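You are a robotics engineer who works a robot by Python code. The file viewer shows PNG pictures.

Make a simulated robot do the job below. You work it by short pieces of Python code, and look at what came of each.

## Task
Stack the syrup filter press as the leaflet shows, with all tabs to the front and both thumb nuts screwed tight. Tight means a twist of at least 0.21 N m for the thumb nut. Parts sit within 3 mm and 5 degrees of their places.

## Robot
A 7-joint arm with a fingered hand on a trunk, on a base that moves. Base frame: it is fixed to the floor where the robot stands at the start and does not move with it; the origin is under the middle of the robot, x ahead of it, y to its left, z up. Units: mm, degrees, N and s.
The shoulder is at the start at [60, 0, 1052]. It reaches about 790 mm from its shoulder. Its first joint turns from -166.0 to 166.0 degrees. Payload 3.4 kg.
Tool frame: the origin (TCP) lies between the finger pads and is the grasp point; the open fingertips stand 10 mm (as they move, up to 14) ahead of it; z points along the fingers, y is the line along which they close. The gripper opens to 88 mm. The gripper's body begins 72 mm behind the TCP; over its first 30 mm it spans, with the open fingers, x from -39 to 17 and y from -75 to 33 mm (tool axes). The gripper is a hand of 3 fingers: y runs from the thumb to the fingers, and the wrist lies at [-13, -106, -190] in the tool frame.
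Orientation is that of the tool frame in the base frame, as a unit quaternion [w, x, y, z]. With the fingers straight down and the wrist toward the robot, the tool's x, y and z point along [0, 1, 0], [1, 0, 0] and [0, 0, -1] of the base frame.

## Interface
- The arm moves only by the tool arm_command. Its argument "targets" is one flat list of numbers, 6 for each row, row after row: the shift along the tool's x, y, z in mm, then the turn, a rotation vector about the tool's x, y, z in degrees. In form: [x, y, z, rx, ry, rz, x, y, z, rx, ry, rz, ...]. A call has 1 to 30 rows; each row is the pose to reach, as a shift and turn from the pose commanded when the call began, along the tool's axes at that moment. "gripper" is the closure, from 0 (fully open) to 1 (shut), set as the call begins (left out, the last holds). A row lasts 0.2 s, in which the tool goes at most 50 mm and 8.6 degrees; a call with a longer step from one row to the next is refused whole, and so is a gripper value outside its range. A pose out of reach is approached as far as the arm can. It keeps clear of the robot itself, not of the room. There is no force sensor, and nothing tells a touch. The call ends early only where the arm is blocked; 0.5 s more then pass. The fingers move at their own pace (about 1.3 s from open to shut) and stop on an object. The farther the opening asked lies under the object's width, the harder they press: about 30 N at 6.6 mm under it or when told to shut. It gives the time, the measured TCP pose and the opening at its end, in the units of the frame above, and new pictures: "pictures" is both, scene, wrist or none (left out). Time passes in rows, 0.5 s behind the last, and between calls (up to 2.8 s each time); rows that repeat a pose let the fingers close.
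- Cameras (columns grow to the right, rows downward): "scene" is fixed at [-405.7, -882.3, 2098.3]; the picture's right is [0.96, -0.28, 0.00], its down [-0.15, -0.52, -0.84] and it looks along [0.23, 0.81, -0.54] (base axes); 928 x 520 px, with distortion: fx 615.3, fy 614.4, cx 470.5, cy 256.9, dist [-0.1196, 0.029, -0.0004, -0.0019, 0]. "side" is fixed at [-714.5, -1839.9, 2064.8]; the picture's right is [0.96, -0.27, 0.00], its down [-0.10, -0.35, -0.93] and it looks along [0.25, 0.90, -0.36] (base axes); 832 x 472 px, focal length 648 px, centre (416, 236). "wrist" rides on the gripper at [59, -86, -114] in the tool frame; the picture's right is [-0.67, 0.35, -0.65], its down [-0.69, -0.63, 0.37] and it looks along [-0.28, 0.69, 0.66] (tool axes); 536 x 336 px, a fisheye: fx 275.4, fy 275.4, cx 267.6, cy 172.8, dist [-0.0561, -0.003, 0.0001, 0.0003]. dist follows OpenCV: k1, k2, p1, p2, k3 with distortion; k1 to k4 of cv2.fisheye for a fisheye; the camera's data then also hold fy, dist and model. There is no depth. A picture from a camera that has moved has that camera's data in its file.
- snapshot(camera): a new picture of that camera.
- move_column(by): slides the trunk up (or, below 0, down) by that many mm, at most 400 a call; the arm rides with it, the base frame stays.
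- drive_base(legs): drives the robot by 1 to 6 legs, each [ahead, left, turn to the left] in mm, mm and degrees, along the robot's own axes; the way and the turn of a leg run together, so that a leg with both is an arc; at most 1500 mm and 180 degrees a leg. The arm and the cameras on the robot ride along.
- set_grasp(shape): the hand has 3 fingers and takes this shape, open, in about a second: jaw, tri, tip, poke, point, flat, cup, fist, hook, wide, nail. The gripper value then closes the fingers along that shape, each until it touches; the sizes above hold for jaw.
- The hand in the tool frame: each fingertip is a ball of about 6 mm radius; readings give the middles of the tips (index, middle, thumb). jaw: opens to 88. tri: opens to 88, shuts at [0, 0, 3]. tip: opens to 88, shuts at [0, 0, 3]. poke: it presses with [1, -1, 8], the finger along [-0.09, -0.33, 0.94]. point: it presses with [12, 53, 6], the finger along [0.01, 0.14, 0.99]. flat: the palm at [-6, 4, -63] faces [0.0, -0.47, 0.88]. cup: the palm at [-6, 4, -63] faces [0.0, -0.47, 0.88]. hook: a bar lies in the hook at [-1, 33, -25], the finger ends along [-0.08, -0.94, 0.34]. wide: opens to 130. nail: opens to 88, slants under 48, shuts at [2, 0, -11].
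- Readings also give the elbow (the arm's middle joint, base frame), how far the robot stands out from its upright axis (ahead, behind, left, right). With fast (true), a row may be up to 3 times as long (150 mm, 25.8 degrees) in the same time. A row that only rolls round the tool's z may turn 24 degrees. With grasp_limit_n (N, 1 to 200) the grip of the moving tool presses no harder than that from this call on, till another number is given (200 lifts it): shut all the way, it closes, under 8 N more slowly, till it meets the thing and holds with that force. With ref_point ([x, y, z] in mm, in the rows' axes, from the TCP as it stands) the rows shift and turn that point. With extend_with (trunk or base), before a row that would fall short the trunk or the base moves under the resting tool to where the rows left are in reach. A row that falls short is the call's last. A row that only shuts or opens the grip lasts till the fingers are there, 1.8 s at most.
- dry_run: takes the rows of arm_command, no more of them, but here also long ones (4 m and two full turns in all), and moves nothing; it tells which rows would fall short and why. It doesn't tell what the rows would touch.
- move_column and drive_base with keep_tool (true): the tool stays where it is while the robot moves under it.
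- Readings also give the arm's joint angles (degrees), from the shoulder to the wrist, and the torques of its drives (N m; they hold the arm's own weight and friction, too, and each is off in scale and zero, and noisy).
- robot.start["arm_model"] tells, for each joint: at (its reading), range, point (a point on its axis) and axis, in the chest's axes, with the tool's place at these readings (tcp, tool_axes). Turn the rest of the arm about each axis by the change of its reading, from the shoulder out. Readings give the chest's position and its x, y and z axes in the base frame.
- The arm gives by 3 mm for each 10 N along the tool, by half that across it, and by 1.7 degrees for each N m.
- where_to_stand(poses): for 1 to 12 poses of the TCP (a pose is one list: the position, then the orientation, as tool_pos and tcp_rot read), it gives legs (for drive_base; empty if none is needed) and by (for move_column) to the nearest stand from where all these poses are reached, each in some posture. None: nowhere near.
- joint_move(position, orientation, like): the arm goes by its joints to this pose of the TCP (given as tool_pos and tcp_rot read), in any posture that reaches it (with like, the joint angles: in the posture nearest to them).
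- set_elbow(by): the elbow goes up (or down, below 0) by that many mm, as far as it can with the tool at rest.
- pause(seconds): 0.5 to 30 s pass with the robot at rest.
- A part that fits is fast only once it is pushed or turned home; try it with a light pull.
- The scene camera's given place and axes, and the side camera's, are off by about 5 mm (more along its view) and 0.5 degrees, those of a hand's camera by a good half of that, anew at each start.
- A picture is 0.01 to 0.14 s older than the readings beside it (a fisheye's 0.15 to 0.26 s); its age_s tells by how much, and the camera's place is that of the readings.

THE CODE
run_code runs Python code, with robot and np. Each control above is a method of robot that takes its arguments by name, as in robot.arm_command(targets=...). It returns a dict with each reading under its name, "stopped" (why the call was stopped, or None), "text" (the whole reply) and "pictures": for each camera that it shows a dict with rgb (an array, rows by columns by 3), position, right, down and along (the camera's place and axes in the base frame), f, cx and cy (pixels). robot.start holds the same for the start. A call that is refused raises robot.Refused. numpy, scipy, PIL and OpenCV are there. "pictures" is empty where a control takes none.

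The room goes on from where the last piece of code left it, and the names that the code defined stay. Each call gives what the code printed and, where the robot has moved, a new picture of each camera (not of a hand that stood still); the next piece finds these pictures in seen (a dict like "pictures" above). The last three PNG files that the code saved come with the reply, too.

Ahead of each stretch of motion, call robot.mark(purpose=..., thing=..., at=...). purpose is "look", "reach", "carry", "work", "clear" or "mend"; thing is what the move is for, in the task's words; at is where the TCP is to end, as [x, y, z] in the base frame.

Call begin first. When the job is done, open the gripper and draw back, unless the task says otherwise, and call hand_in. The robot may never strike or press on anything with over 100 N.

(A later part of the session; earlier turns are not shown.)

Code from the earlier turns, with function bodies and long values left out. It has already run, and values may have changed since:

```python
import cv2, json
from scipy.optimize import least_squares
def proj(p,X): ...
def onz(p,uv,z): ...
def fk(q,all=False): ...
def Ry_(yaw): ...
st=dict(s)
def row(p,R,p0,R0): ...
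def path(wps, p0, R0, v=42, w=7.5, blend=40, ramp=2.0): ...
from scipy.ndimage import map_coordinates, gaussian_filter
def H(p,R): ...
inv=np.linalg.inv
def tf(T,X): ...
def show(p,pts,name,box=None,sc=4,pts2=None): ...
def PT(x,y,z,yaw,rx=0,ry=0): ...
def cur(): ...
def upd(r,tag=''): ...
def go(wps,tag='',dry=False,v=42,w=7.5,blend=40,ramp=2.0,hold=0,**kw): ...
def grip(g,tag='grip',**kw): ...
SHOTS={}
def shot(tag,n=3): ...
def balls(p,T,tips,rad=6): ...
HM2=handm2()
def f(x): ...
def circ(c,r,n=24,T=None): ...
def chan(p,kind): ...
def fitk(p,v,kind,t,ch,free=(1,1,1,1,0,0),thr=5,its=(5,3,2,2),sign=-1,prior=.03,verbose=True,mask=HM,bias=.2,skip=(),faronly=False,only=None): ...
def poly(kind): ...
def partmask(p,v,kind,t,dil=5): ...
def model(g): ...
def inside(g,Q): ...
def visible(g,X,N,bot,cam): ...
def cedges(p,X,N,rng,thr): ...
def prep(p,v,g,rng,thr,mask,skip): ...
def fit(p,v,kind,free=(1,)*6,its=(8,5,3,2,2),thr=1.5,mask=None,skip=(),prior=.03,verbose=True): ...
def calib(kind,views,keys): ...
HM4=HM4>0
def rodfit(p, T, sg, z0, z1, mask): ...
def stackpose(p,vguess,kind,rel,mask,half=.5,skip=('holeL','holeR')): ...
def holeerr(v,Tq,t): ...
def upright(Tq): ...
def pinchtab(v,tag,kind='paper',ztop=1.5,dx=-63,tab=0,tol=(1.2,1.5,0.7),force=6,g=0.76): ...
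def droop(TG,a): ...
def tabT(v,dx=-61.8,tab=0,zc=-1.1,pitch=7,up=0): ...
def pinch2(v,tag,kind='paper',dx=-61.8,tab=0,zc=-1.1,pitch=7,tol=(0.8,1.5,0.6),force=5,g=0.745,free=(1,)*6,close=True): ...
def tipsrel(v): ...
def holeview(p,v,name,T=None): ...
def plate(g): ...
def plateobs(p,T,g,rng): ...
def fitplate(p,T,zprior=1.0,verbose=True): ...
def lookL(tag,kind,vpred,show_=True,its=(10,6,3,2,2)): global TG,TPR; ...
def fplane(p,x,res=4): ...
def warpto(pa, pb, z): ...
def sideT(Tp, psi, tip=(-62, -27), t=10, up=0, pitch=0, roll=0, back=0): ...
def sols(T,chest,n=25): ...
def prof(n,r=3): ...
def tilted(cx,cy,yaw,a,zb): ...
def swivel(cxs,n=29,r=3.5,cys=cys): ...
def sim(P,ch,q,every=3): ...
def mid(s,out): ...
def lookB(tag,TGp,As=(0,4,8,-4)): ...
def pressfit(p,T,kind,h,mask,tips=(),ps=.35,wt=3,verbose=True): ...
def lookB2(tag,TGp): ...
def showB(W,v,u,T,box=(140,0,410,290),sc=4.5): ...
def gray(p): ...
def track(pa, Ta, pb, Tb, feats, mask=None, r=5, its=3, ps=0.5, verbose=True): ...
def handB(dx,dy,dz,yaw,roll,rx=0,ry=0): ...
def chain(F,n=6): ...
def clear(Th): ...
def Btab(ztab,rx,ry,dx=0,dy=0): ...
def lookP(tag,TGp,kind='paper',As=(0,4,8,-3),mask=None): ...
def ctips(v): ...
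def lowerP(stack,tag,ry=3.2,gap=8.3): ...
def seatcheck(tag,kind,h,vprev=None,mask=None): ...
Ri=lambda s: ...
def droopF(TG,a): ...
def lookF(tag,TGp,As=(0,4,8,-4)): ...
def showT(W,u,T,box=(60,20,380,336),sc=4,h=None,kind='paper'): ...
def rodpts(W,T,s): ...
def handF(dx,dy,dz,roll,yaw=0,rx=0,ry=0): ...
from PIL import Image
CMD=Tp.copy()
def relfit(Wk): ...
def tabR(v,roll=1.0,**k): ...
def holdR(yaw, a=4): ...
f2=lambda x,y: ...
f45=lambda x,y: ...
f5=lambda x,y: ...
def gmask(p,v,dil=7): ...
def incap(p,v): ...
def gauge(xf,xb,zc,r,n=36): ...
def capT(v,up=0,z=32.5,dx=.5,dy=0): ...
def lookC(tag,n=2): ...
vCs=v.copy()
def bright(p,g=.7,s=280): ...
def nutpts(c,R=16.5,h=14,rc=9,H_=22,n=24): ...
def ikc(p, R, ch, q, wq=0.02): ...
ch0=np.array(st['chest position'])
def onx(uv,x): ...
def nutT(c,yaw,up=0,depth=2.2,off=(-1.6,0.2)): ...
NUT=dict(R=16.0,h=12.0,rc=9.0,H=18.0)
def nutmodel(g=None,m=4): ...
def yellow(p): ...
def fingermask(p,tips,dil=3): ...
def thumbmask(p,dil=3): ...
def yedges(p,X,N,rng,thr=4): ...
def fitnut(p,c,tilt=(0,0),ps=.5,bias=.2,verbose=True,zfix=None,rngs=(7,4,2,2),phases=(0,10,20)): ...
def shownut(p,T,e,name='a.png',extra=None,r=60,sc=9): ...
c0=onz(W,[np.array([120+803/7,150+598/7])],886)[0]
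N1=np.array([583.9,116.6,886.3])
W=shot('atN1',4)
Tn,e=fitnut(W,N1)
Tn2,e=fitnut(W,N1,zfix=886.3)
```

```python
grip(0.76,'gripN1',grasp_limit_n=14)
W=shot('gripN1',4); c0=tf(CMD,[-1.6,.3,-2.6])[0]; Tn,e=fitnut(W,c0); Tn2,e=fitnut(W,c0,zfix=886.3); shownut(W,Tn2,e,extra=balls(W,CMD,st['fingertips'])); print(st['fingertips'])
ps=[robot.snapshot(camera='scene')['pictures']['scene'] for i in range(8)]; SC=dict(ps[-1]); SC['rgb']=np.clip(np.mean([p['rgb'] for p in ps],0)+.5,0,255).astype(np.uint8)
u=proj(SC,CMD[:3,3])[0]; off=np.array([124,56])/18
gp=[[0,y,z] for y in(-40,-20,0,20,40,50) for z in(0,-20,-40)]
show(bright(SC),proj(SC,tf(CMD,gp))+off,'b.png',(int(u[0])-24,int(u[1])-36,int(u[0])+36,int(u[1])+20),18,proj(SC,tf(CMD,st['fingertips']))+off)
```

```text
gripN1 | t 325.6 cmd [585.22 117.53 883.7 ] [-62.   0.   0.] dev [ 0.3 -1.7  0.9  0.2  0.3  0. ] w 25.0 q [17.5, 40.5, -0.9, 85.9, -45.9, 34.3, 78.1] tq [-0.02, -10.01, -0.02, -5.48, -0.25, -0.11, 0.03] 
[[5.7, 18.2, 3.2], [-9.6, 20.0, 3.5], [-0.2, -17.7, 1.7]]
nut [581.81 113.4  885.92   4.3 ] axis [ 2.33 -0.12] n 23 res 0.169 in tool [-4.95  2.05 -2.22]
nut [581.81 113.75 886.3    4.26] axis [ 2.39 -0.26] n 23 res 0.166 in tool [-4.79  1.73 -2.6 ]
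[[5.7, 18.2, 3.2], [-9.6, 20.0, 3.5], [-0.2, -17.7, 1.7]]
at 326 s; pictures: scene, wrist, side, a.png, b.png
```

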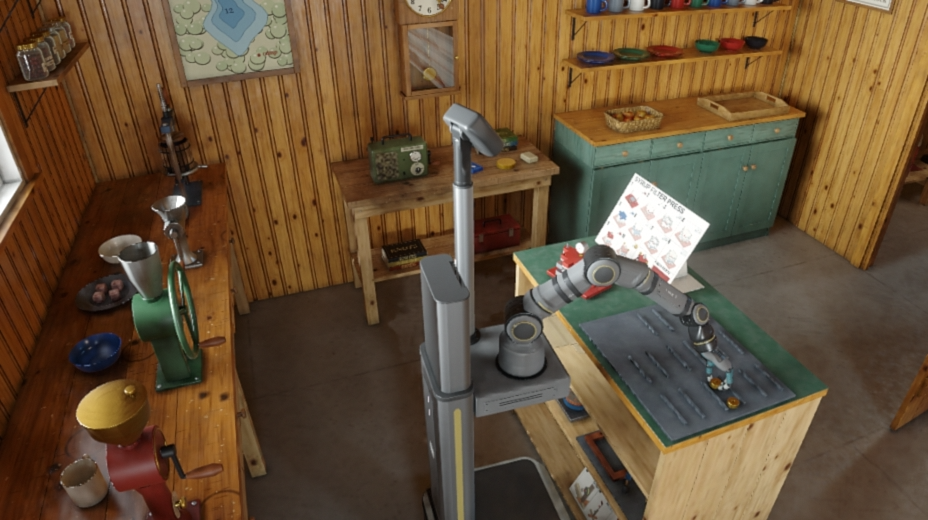

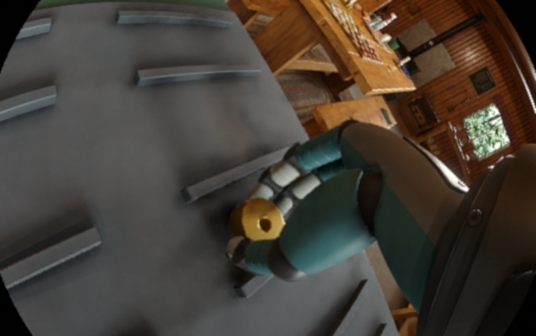

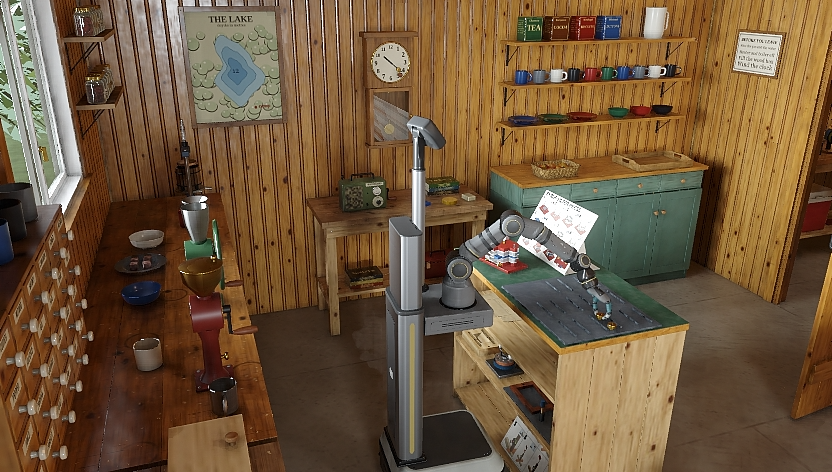

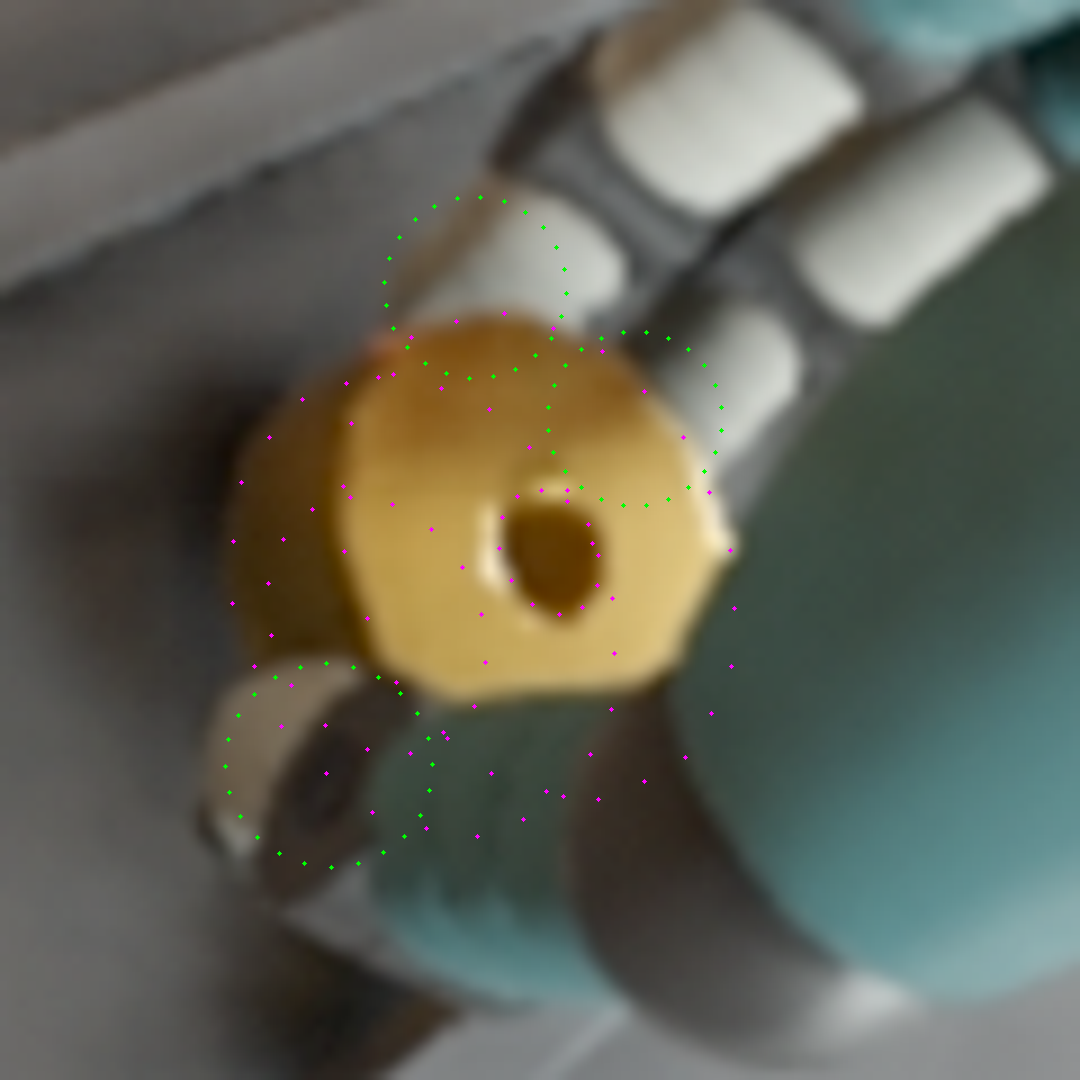

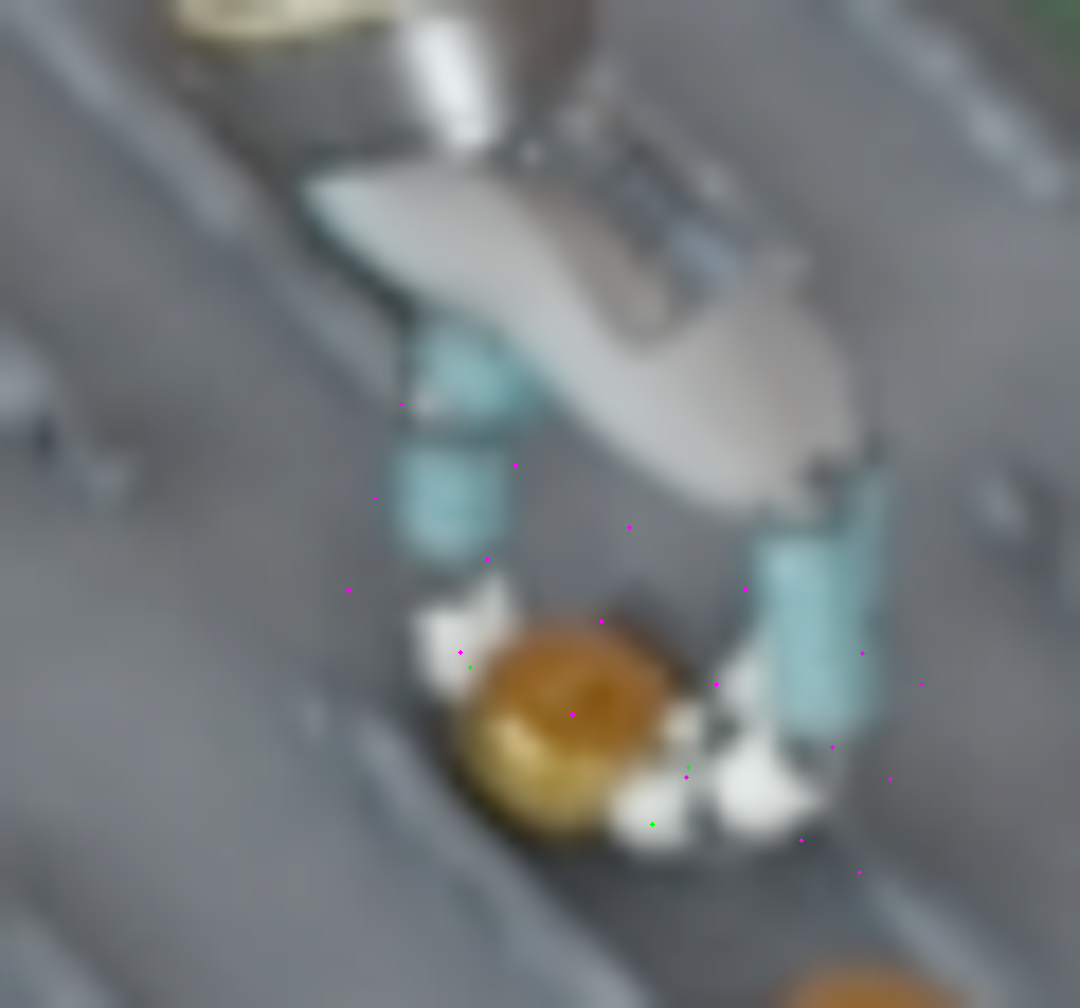

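```python
NO=np.array([-4.5,1.5,-2.8])   # nut top centre in the tool
def onrod(rod,yaw,gap,no=None):
    no=NO if no is None else no; R=Ry_(yaw); return np.array(rod)+[0,0,gap+NUT['H']]-R@no,R
rodL=tf(PT(*vCs[:4]),[0,68.05,15.3])[0]; rodR=tf(PT(*vCs[:4]),[0,-68.05,15.3])[0]
p0,R0=cur()
for Y in(120,110):
    wps=[(p0+[0,0,30],R0),([530,330,1000],Ry_(10)),([385,690,1058],Ry_(Y-22)),onrod(rodL,Y,17)]
    a=path(wps,p0,R0,40,8.2,40,2.2); b=[onrod(rodL,y,-1) for y in np.linspace(Y,-35,9)]
    t=[float(x) for p,R in a[1::2]+[a[-1]]+b for x in row(p,R,p0,R0)]
    print(Y,len(a),len(t)//6,robot.dry_run(targets=t)['text'][:260])
q=np.array(st['joint angles'])
for i,(p,R) in enumerate(a+b):
    q,e=ikc(p,R,ch0,q)
    if i%3==0 or i>len(a): print(i,q.round(),round(e,1),(fk(q,True)[1][3]+ch0).round())
```

```text
120 26 23 would fall short: row 13, 14, 15, 16 (row 13: joint 6 at its end (1 is at the shoulder); short by 22.0 mm and 185.0 degrees; another posture of the arm reaches the last pose; with extend_with the robot looks for a place from which the rows are in reach)
finger
110 25 22 every row is in reach
fingertips at the last pose, as now bent (base frame): [[431.0, 785.0, 991.0], [424.0, 772.0, 991.0], [398.0, 802.0, 992.0]]
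0 [ 18.  39.  -1.  86. -46.  35.  77.] 0.0 [ 265.  291. 1237.]
3 [ 21.  26.   6.  99. -44.  28.  63.] 0.0 [ 220.  300. 1275.]
6 [ 34.  16.  23. 109. -30.  22.  32.] 0.0 [ 176.  304. 1297.]
9 [ 54.  11.  48. 113.  -2.  23. -11.] 0.0 [ 145.  307. 1308.]
12 [ 63.   1.  63. 117.  28.  31. -46.] 0.0 [ 120.  344. 1316.]
15 [ 55.  -5.  65. 117.  40.  41. -62.] 0.0 [ 105.  372. 1317.]
18 [ 40.   7.  71. 108.  25.  43. -57.] 0.0 [ 138.  345. 1313.]
21 [  7.  29.  60.  89.   3.  50. -51.] 0.0 [ 226.  361. 1276.]
24 [-14.  50.  54.  62.  -7.  62. -59.] 0.0 [ 283.  429. 1207.]
26 [-13.  42.  48.  77.  -6.  45. -43.] 0.0 [ 263.  417. 1235.]
27 [-19.  33.  39.  85.  -8.  35. -22.] 0.0 [ 231.  423. 1260.]
28 [-33.  27.  25.  88. -16.  30.   7.] 0.0 [ 199.  440. 1273.]
29 [-47.  26.  12.  88. -29.  34.  38.] 0.0 [ 177.  459. 1275.]
30 [-57.  29.   4.  83. -37.  44.  62.] 0.0 [ 166.  481. 1267.]
31 [-63.  35.  -1.  74. -38.  58.  78.] 0.0 [ 164.  506. 1251.]
32 [-66.  43.  -3.  61. -36.  73.  90.] 0.0 [ 167.  533. 1223.]
33 [-66.  56.  -5.  39. -32.  91.  99.] 0.0 [ 180.  562. 1175.]
at 326 s; pictures: scene, wrist, side
```

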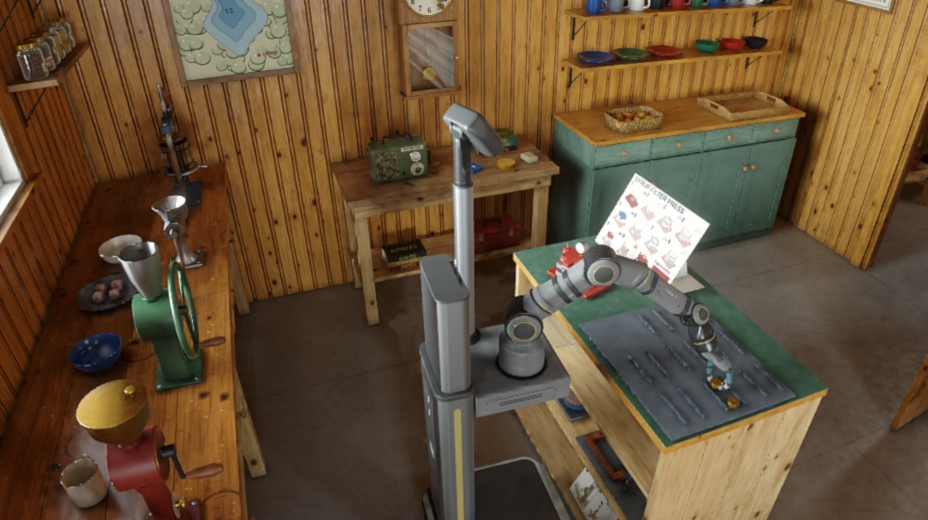

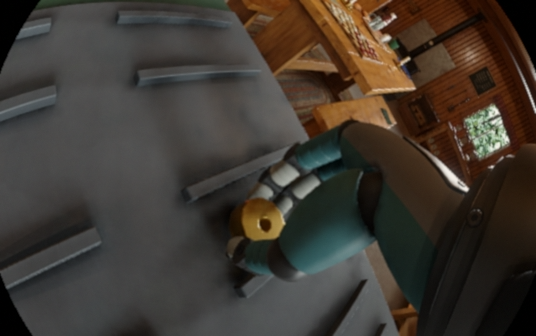

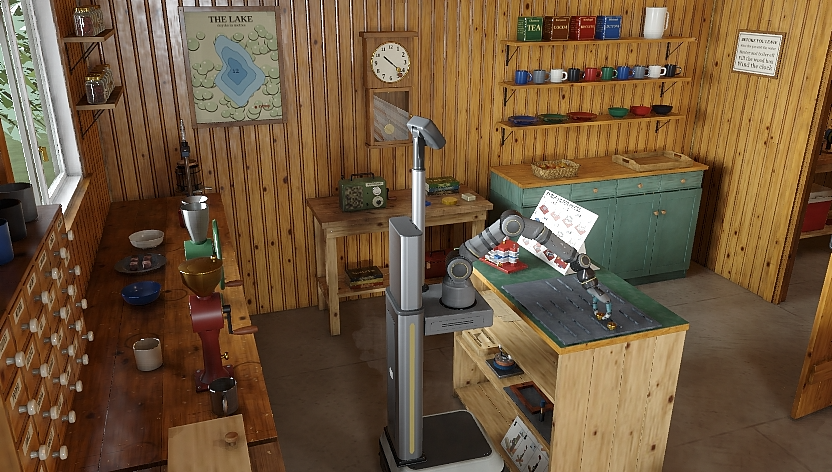

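```python
for Y in(120,112):
    wps=[(p0+[0,0,30],Ry_(-56)),([595,210,965],Ry_(25)),([565,430,1025],Ry_(85)),([415,700,1060],Ry_(Y-8)),onrod(rodL,Y,17)]
    a=path(wps,p0,R0,42,8.3,40,2.0); b=[onrod(rodL,y,-1) for y in np.linspace(Y,-35,9)]
    print(len(a))
    t=[float(x) for p,R in a[:30] for x in row(p,R,p0,R0)]; print(robot.dry_run(targets=t)['text'][:160])
    t=[float(x) for p,R in a[1::2]+[a[-1]]+b for x in row(p,R,p0,R0)]
    print(Y,len(a),len(t)//6,robot.dry_run(targets=t)['text'][:260])
q=np.array(st['joint angles'])
for i,(p,R) in enumerate(a+b):
    q,e=ikc(p,R,ch0,q)
    if i%3==0 or i>len(a): print(i,q.round(),round(e,1),(fk(q,True)[1][3]+ch0).round())
```

```text
30
would fall short: row 29, 30 (row 29: joint 6 at its end (1 is at the shoulder); short by 19.0 mm and 185.0 degrees; another posture of the arm reaches the last
120 30 25 would fall short: row 15, 16, 17, 18 (row 15: joint 6 at its end (1 is at the shoulder); short by 26.0 mm and 186.0 degrees; another posture of the arm reaches the last pose; with extend_with the robot looks for a place from which the rows are in reach)
finger
30
every row is in reach
fingertips at the last pose, as now bent (base frame): [[397.0, 798.0, 1009.0], [410.0, 806.0, 1009.0], [415.0, 767.0, 1010.0]]
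112 30 25 every row is in reach
fingertips at the last pose, as now bent (base frame): [[431.0, 785.0, 991.0], [424.0, 772.0, 991.0], [398.0, 802.0, 992.0]]
0 [ 19.  38.   0.  87. -46.  33.  75.] 0.0 [ 261.  289. 1239.]
3 [ 32.  32.  14.  93. -41.  25.  47.] 0.0 [ 228.  269. 1260.]
6 [ 53.  34.  39.  93. -31.  24.  11.] 0.0 [ 202.  227. 1256.]
9 [ 65.  45.  59.  88. -27.  34. -20.] 0.0 [ 191.  183. 1228.]
12 [ 65.  52.  70.  83. -26.  48. -40.] 0.0 [ 201.  168. 1206.]
15 [ 58.  55.  76.  79. -25.  60. -53.] 0.0 [ 228.  181. 1196.]
18 [ 44.  59.  80.  71. -25.  73. -64.] 0.0 [ 270.  218. 1186.]
21 [ 38.  54.  83.  81. -23.  68. -58.] 0.0 [ 271.  245. 1206.]
24 [ 25.  50.  84.  82. -22.  65. -51.] 0.0 [ 281.  294. 1219.]
27 [  2.  55.  77.  71. -26.  65. -49.] 0.0 [ 302.  375. 1199.]
30 [ -9.  62.  73.  63. -29.  64. -52.] 0.0 [ 310.  416. 1169.]
31 [ -5.  53.  68.  76. -29.  49. -32.] 0.0 [ 295.  397. 1203.]
32 [ -7.  42.  59.  84. -31.  38.  -9.] 0.0 [ 265.  401. 1238.]
33 [-17.  33.  47.  88. -36.  34.  18.] 0.0 [ 231.  419. 1262.]
34 [-29.  30.  36.  88. -46.  38.  47.] 0.0 [ 208.  440. 1268.]
35 [-39.  31.  29.  83. -52.  50.  69.] 0.0 [ 199.  462. 1263.]
36 [-46.  36.  24.  74. -54.  64.  85.] 0.0 [ 197.  489. 1247.]
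37 [-53.  44.  21.  61. -53.  79.  96.] 0.0 [ 198.  519. 1220.]
38 [-58.  56.  17.  39. -50.  95. 104.] 0.0 [ 199.  553. 1173.]
at 326 s; pictures: scene, wrist, side
```

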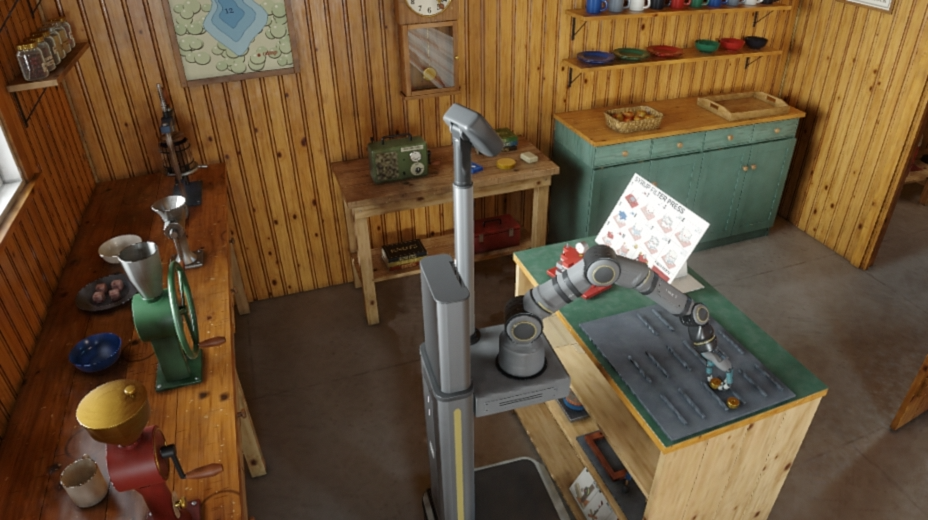

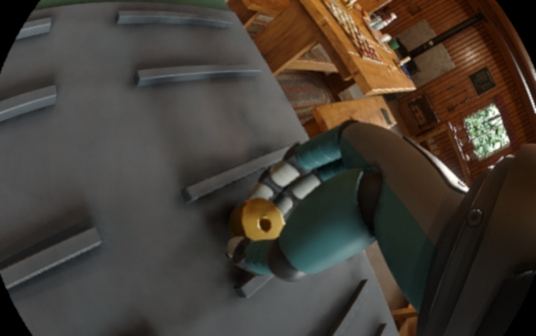

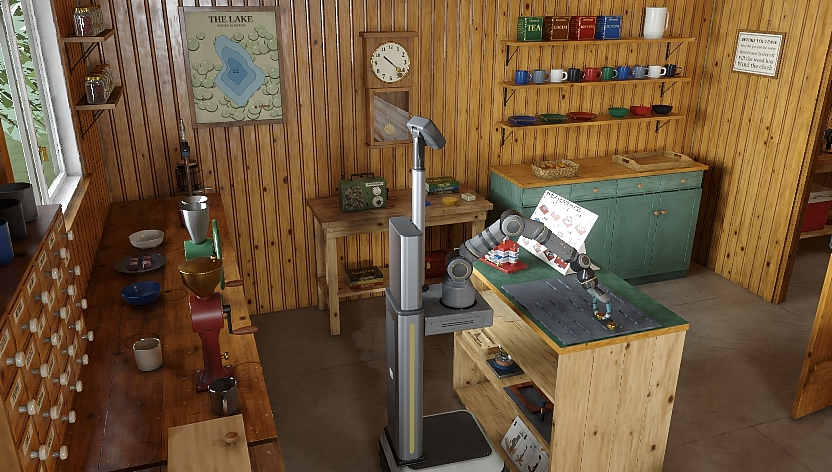

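```python
def rows(pts,p0,R0):
    out=[]; prev=np.zeros(3)
    for p,R in pts:
        r_=np.array(row(p,R,p0,R0)); w=r_[3:]; a_=np.linalg.norm(w)
        ax=w/a_ if a_>1e-6 else (prev/np.linalg.norm(prev) if np.linalg.norm(prev)>1e-6 else np.array([0,0,1.]))
        w=min([ax*(a_+360*k) for k in(-2,-1,0,1)],key=lambda c:np.linalg.norm(c-prev)); prev=w; out+=[float(x) for x in np.r_[r_[:3],w]]
    return out
def run(pts,tag='',dry=False,check=True,**kw):
    global CMD
    p0,R0=cur(); assert len(pts)<=30,len(pts)
    t=rows(pts,p0,R0)
    if check or dry:
        d=robot.dry_run(targets=t)
        if dry or 'every row is in reach' not in d['text']:
            print('DRY',len(pts),d['text'])
            if not dry: raise RuntimeError('unreachable')
            return d
    r=robot.arm_command(targets=t,**kw); CMD=H(*pts[-1]); upd(r,tag)
    if r.get('stopped'): print(r['text']); raise RuntimeError('stopped')
    return r
Y=115
wps=[(p0+[0,0,28],Ry_(-58)),([590,230,970],Ry_(20)),([545,450,1028],Ry_(78)),([408,705,1060],Ry_(Y-8)),onrod(rodL,Y,18)]
a=path(wps,p0,R0,42,8.3,40,2.0); b=[onrod(rodL,y,-1) for y in np.linspace(Y,-35,9)]
print(len(a),robot.dry_run(targets=rows(a[1::2]+[a[-1]]+b,p0,R0))['text'][:200])
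print([np.round(p).tolist() for p,R in a[:4]+a[-8:]])
```

```text
29 every row is in reach
fingertips at the last pose, as now bent (base frame): [[431.0, 785.0, 991.0], [424.0, 772.0, 991.0], [398.0, 802.0, 992.0]]
[[585.0, 118.0, 898.0], [585.0, 123.0, 915.0], [586.0, 135.0, 921.0], [586.0, 146.0, 926.0], [482.0, 568.0, 1043.0], [463.0, 603.0, 1047.0], [444.0, 638.0, 1052.0], [425.0, 673.0, 1056.0], [412.0, 708.0, 1053.0], [408.0, 742.0, 1038.0], [408.0, 772.0, 1020.0], [408.0, 784.0, 1013.0]]
at 326 s; pictures: scene, wrist, side
```

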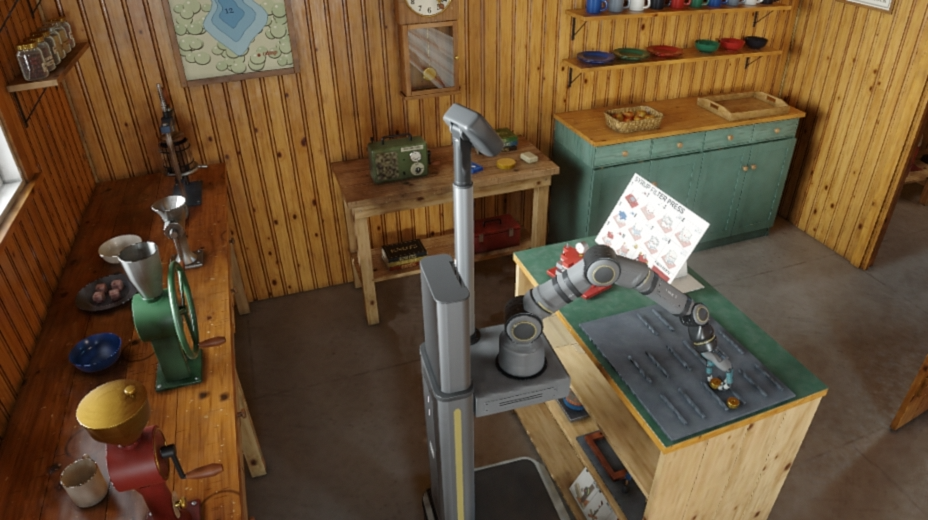

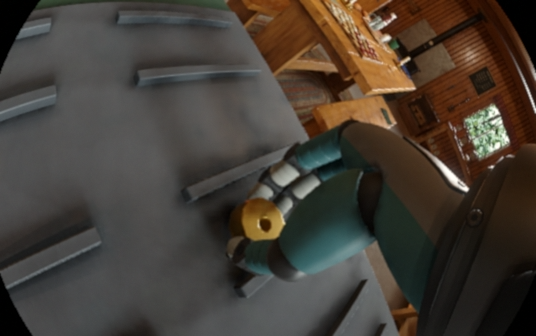

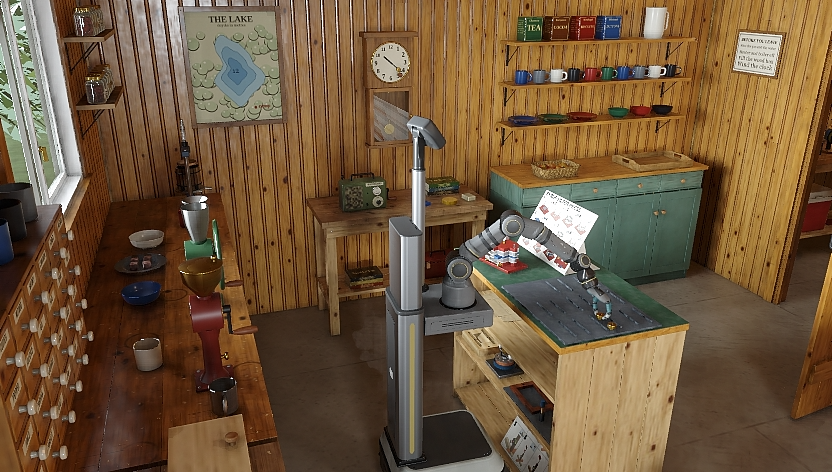

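```python
Wg=W
robot.mark(purpose='carry',thing='thumb nut',at=[float(x) for x in onrod(rodL,Y,-1)[0]])
go([(p0+[0,3,24],Ry_(-60))],'liftN1',v=10,ramp=1.5)
W=shot('liftN1',3); c0=tf(CMD,NO)[0]; Tn,e=fitnut(W,c0,zfix=c0[2]); shownut(W,Tn,e,extra=balls(W,CMD,st['fingertips'])); print(st['fingertips'])
```

```text
liftN1 | t 327.0 cmd [585.22 120.53 907.7 ] [-60.   0.   0.] dev [ 1.1 -0.9  0.4 -0.   0.1 -0.2] w 24.7 q [18.7, 37.3, 0.7, 86.2, -44.2, 35.8, 73.9] tq [0.08, -10.26, 0.09, -5.43, -0.34, -0.19, 0.03] 
nut [581.47 116.56 910.5    3.43] axis [ 5.08 -1.08] n 22 res 0.174 in tool [-5.23  1.56 -2.8 ]
[[4.2, 17.3, 2.8], [-10.5, 19.2, 3.0], [-0.2, -17.7, 1.7]]
at 327 s; pictures: scene, wrist, side, a.png
```

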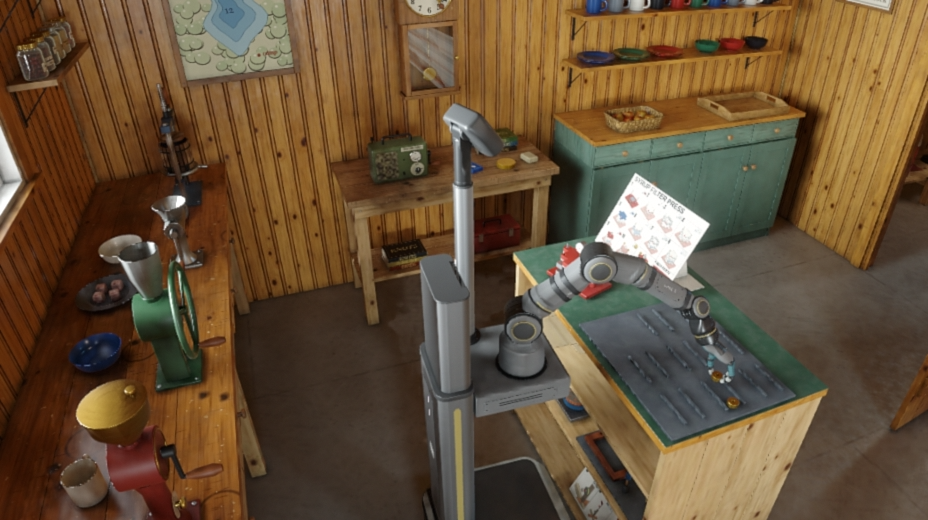

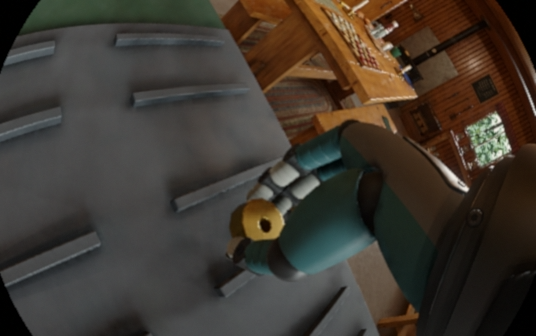

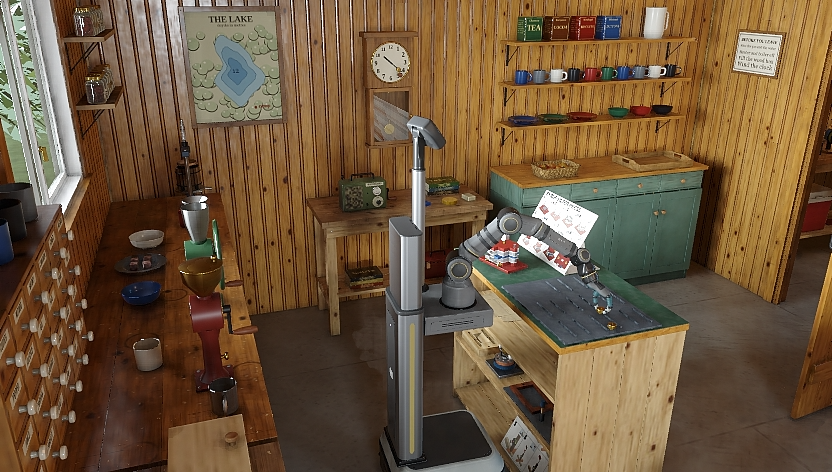

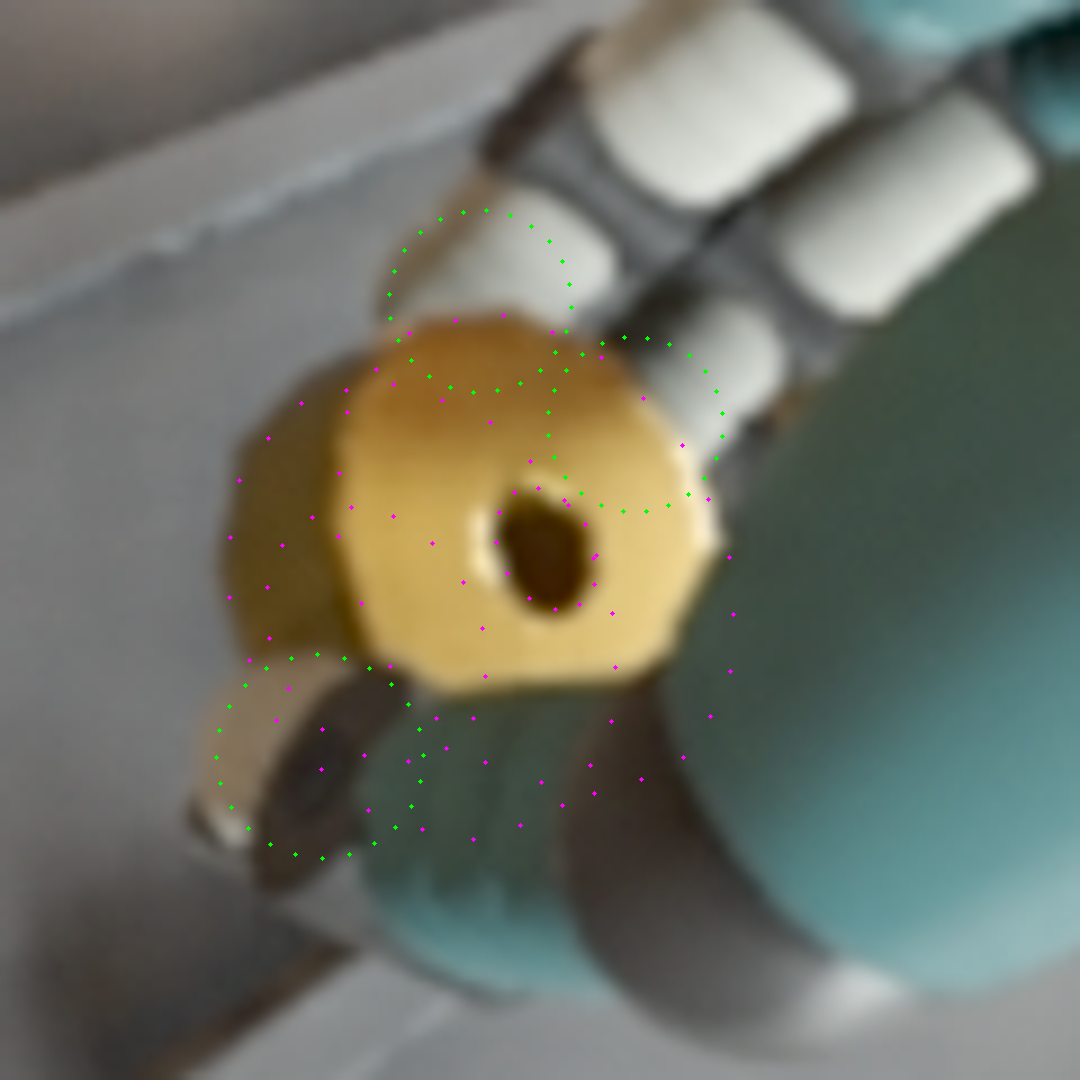

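```python
wps=[([590,230,970],Ry_(20)),([545,450,1028],Ry_(78)),([408,725,1060],Ry_(Y-7)),onrod(rodL,Y,18)]
go(wps,'toRodL',v=42,w=8.3,blend=40,ramp=2.3)
W=shot('rodL1',5)
v,u,e=fit(W,vCs,'cap',mask=HM4|gmask(W,vCs)|thumbmask(W),its=(10,6,3,2,2))
show(bright(W),u,'a.png',(0,100,380,336),4,proj(W,circ([0,68.05,15.3],2.75,12,PT(*v))))
c0=tf(CMD,NO)[0]; Tn,e=fitnut(W,c0,zfix=c0[2]); shownut(W,Tn,e,name='b.png',extra=balls(W,CMD,st['fingertips'])); print(st['fingertips'])
```

```text
toRodL | t 333.4 cmd [ 408.32  783.63 1013.04] [115.   0.   0.] dev [ 0.2  1.7 -3.5  0.1  0.1 -0.2] w 24.6 q [-10.8, 61.2, 72.2, 57.9, -26.7, 68.6, -55.5] tq [-0.49, -10.21, 6.03, -3.03, 0.48, -0.31, 0.09] 
fit cap [437.29 721.34 969.53  20.34  -0.54  -0.04   0.98] n 76 mad 0.12
nut [ 412.04  786.21 1015.84   -3.24] axis [ 0.1 -0.1] n 18 res 0.252 in tool [-4.47  0.76 -2.8 ]
[[6.3, 16.8, 2.3], [-8.8, 19.5, 3.8], [1.0, -17.1, 2.4]]
at 333 s; pictures: scene, wrist, side, a.png, b.png
```

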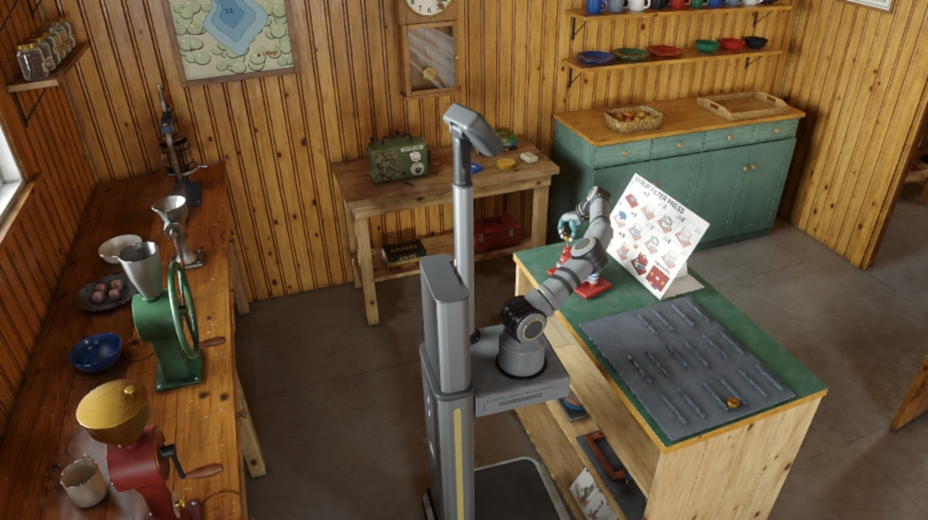

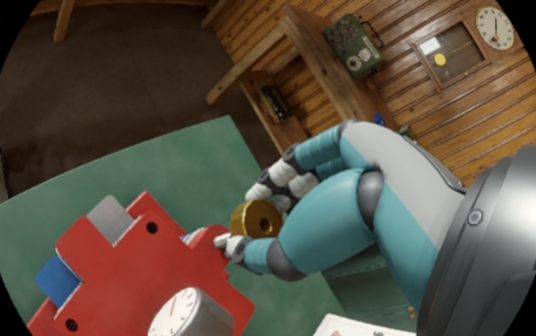

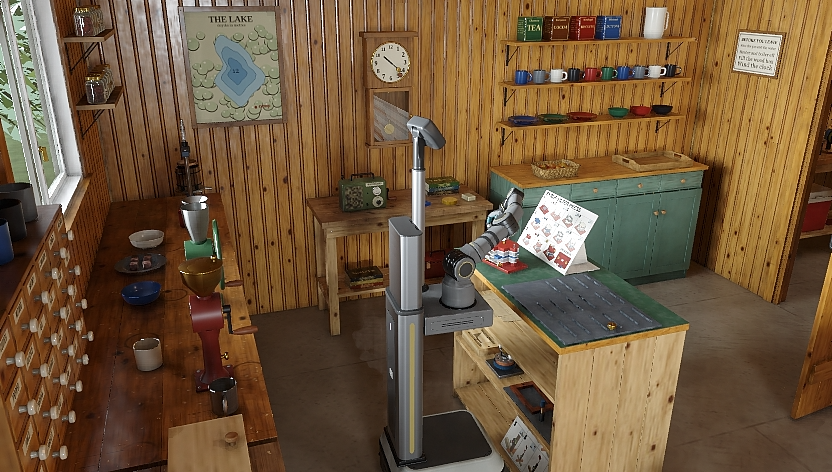

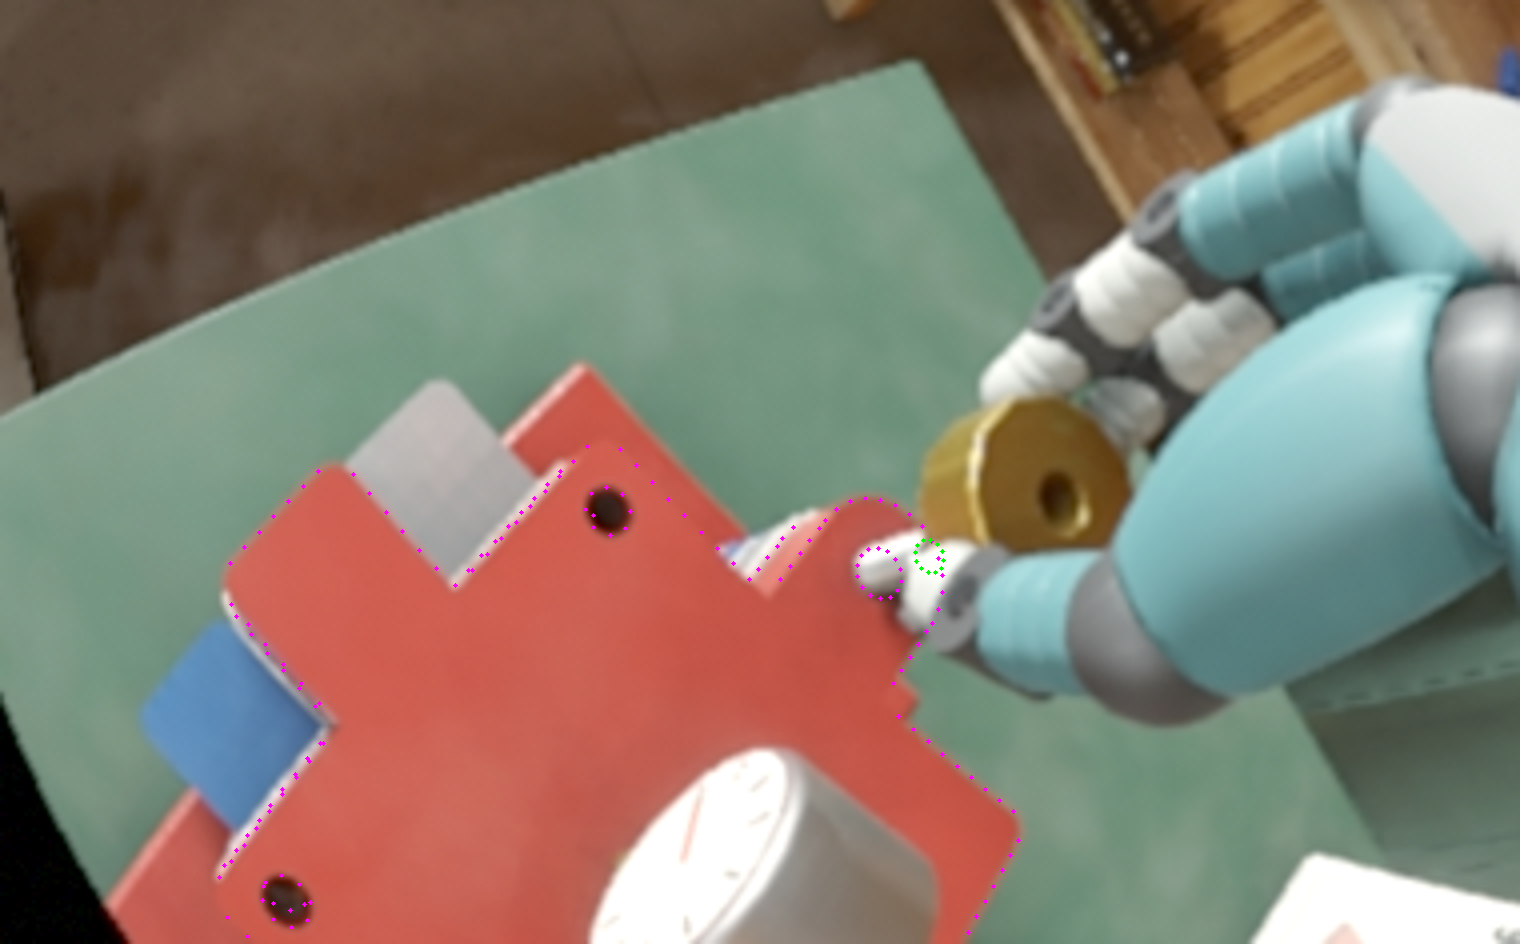

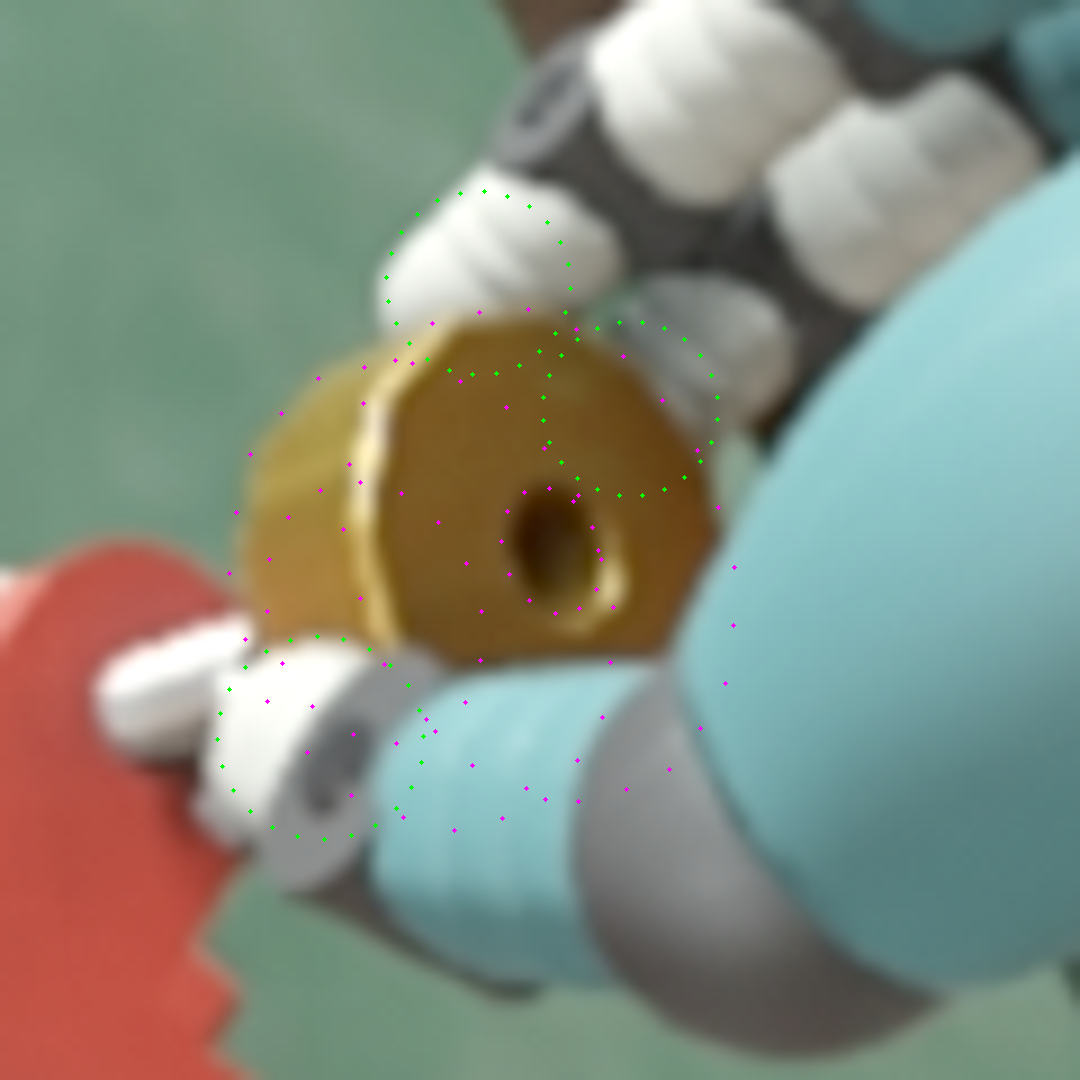

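```python
vCq=v.copy(); box=(224,188,298,262)
ims=[np.array(Image.fromarray(bright(SHOTS[k])['rgb']).crop(box).resize((740,740),Image.BICUBIC)) for k in('atN1','gripN1','liftN1','rodL1')]
for im in ims:
    for g in range(0,740,100): im[g,::6]=(0,255,255); im[::6,g]=(0,255,255)
Image.fromarray(np.vstack([np.hstack(ims[:2]),np.hstack(ims[2:])])).save('a.png')
```

```text
at 333 s; pictures: a.png
```

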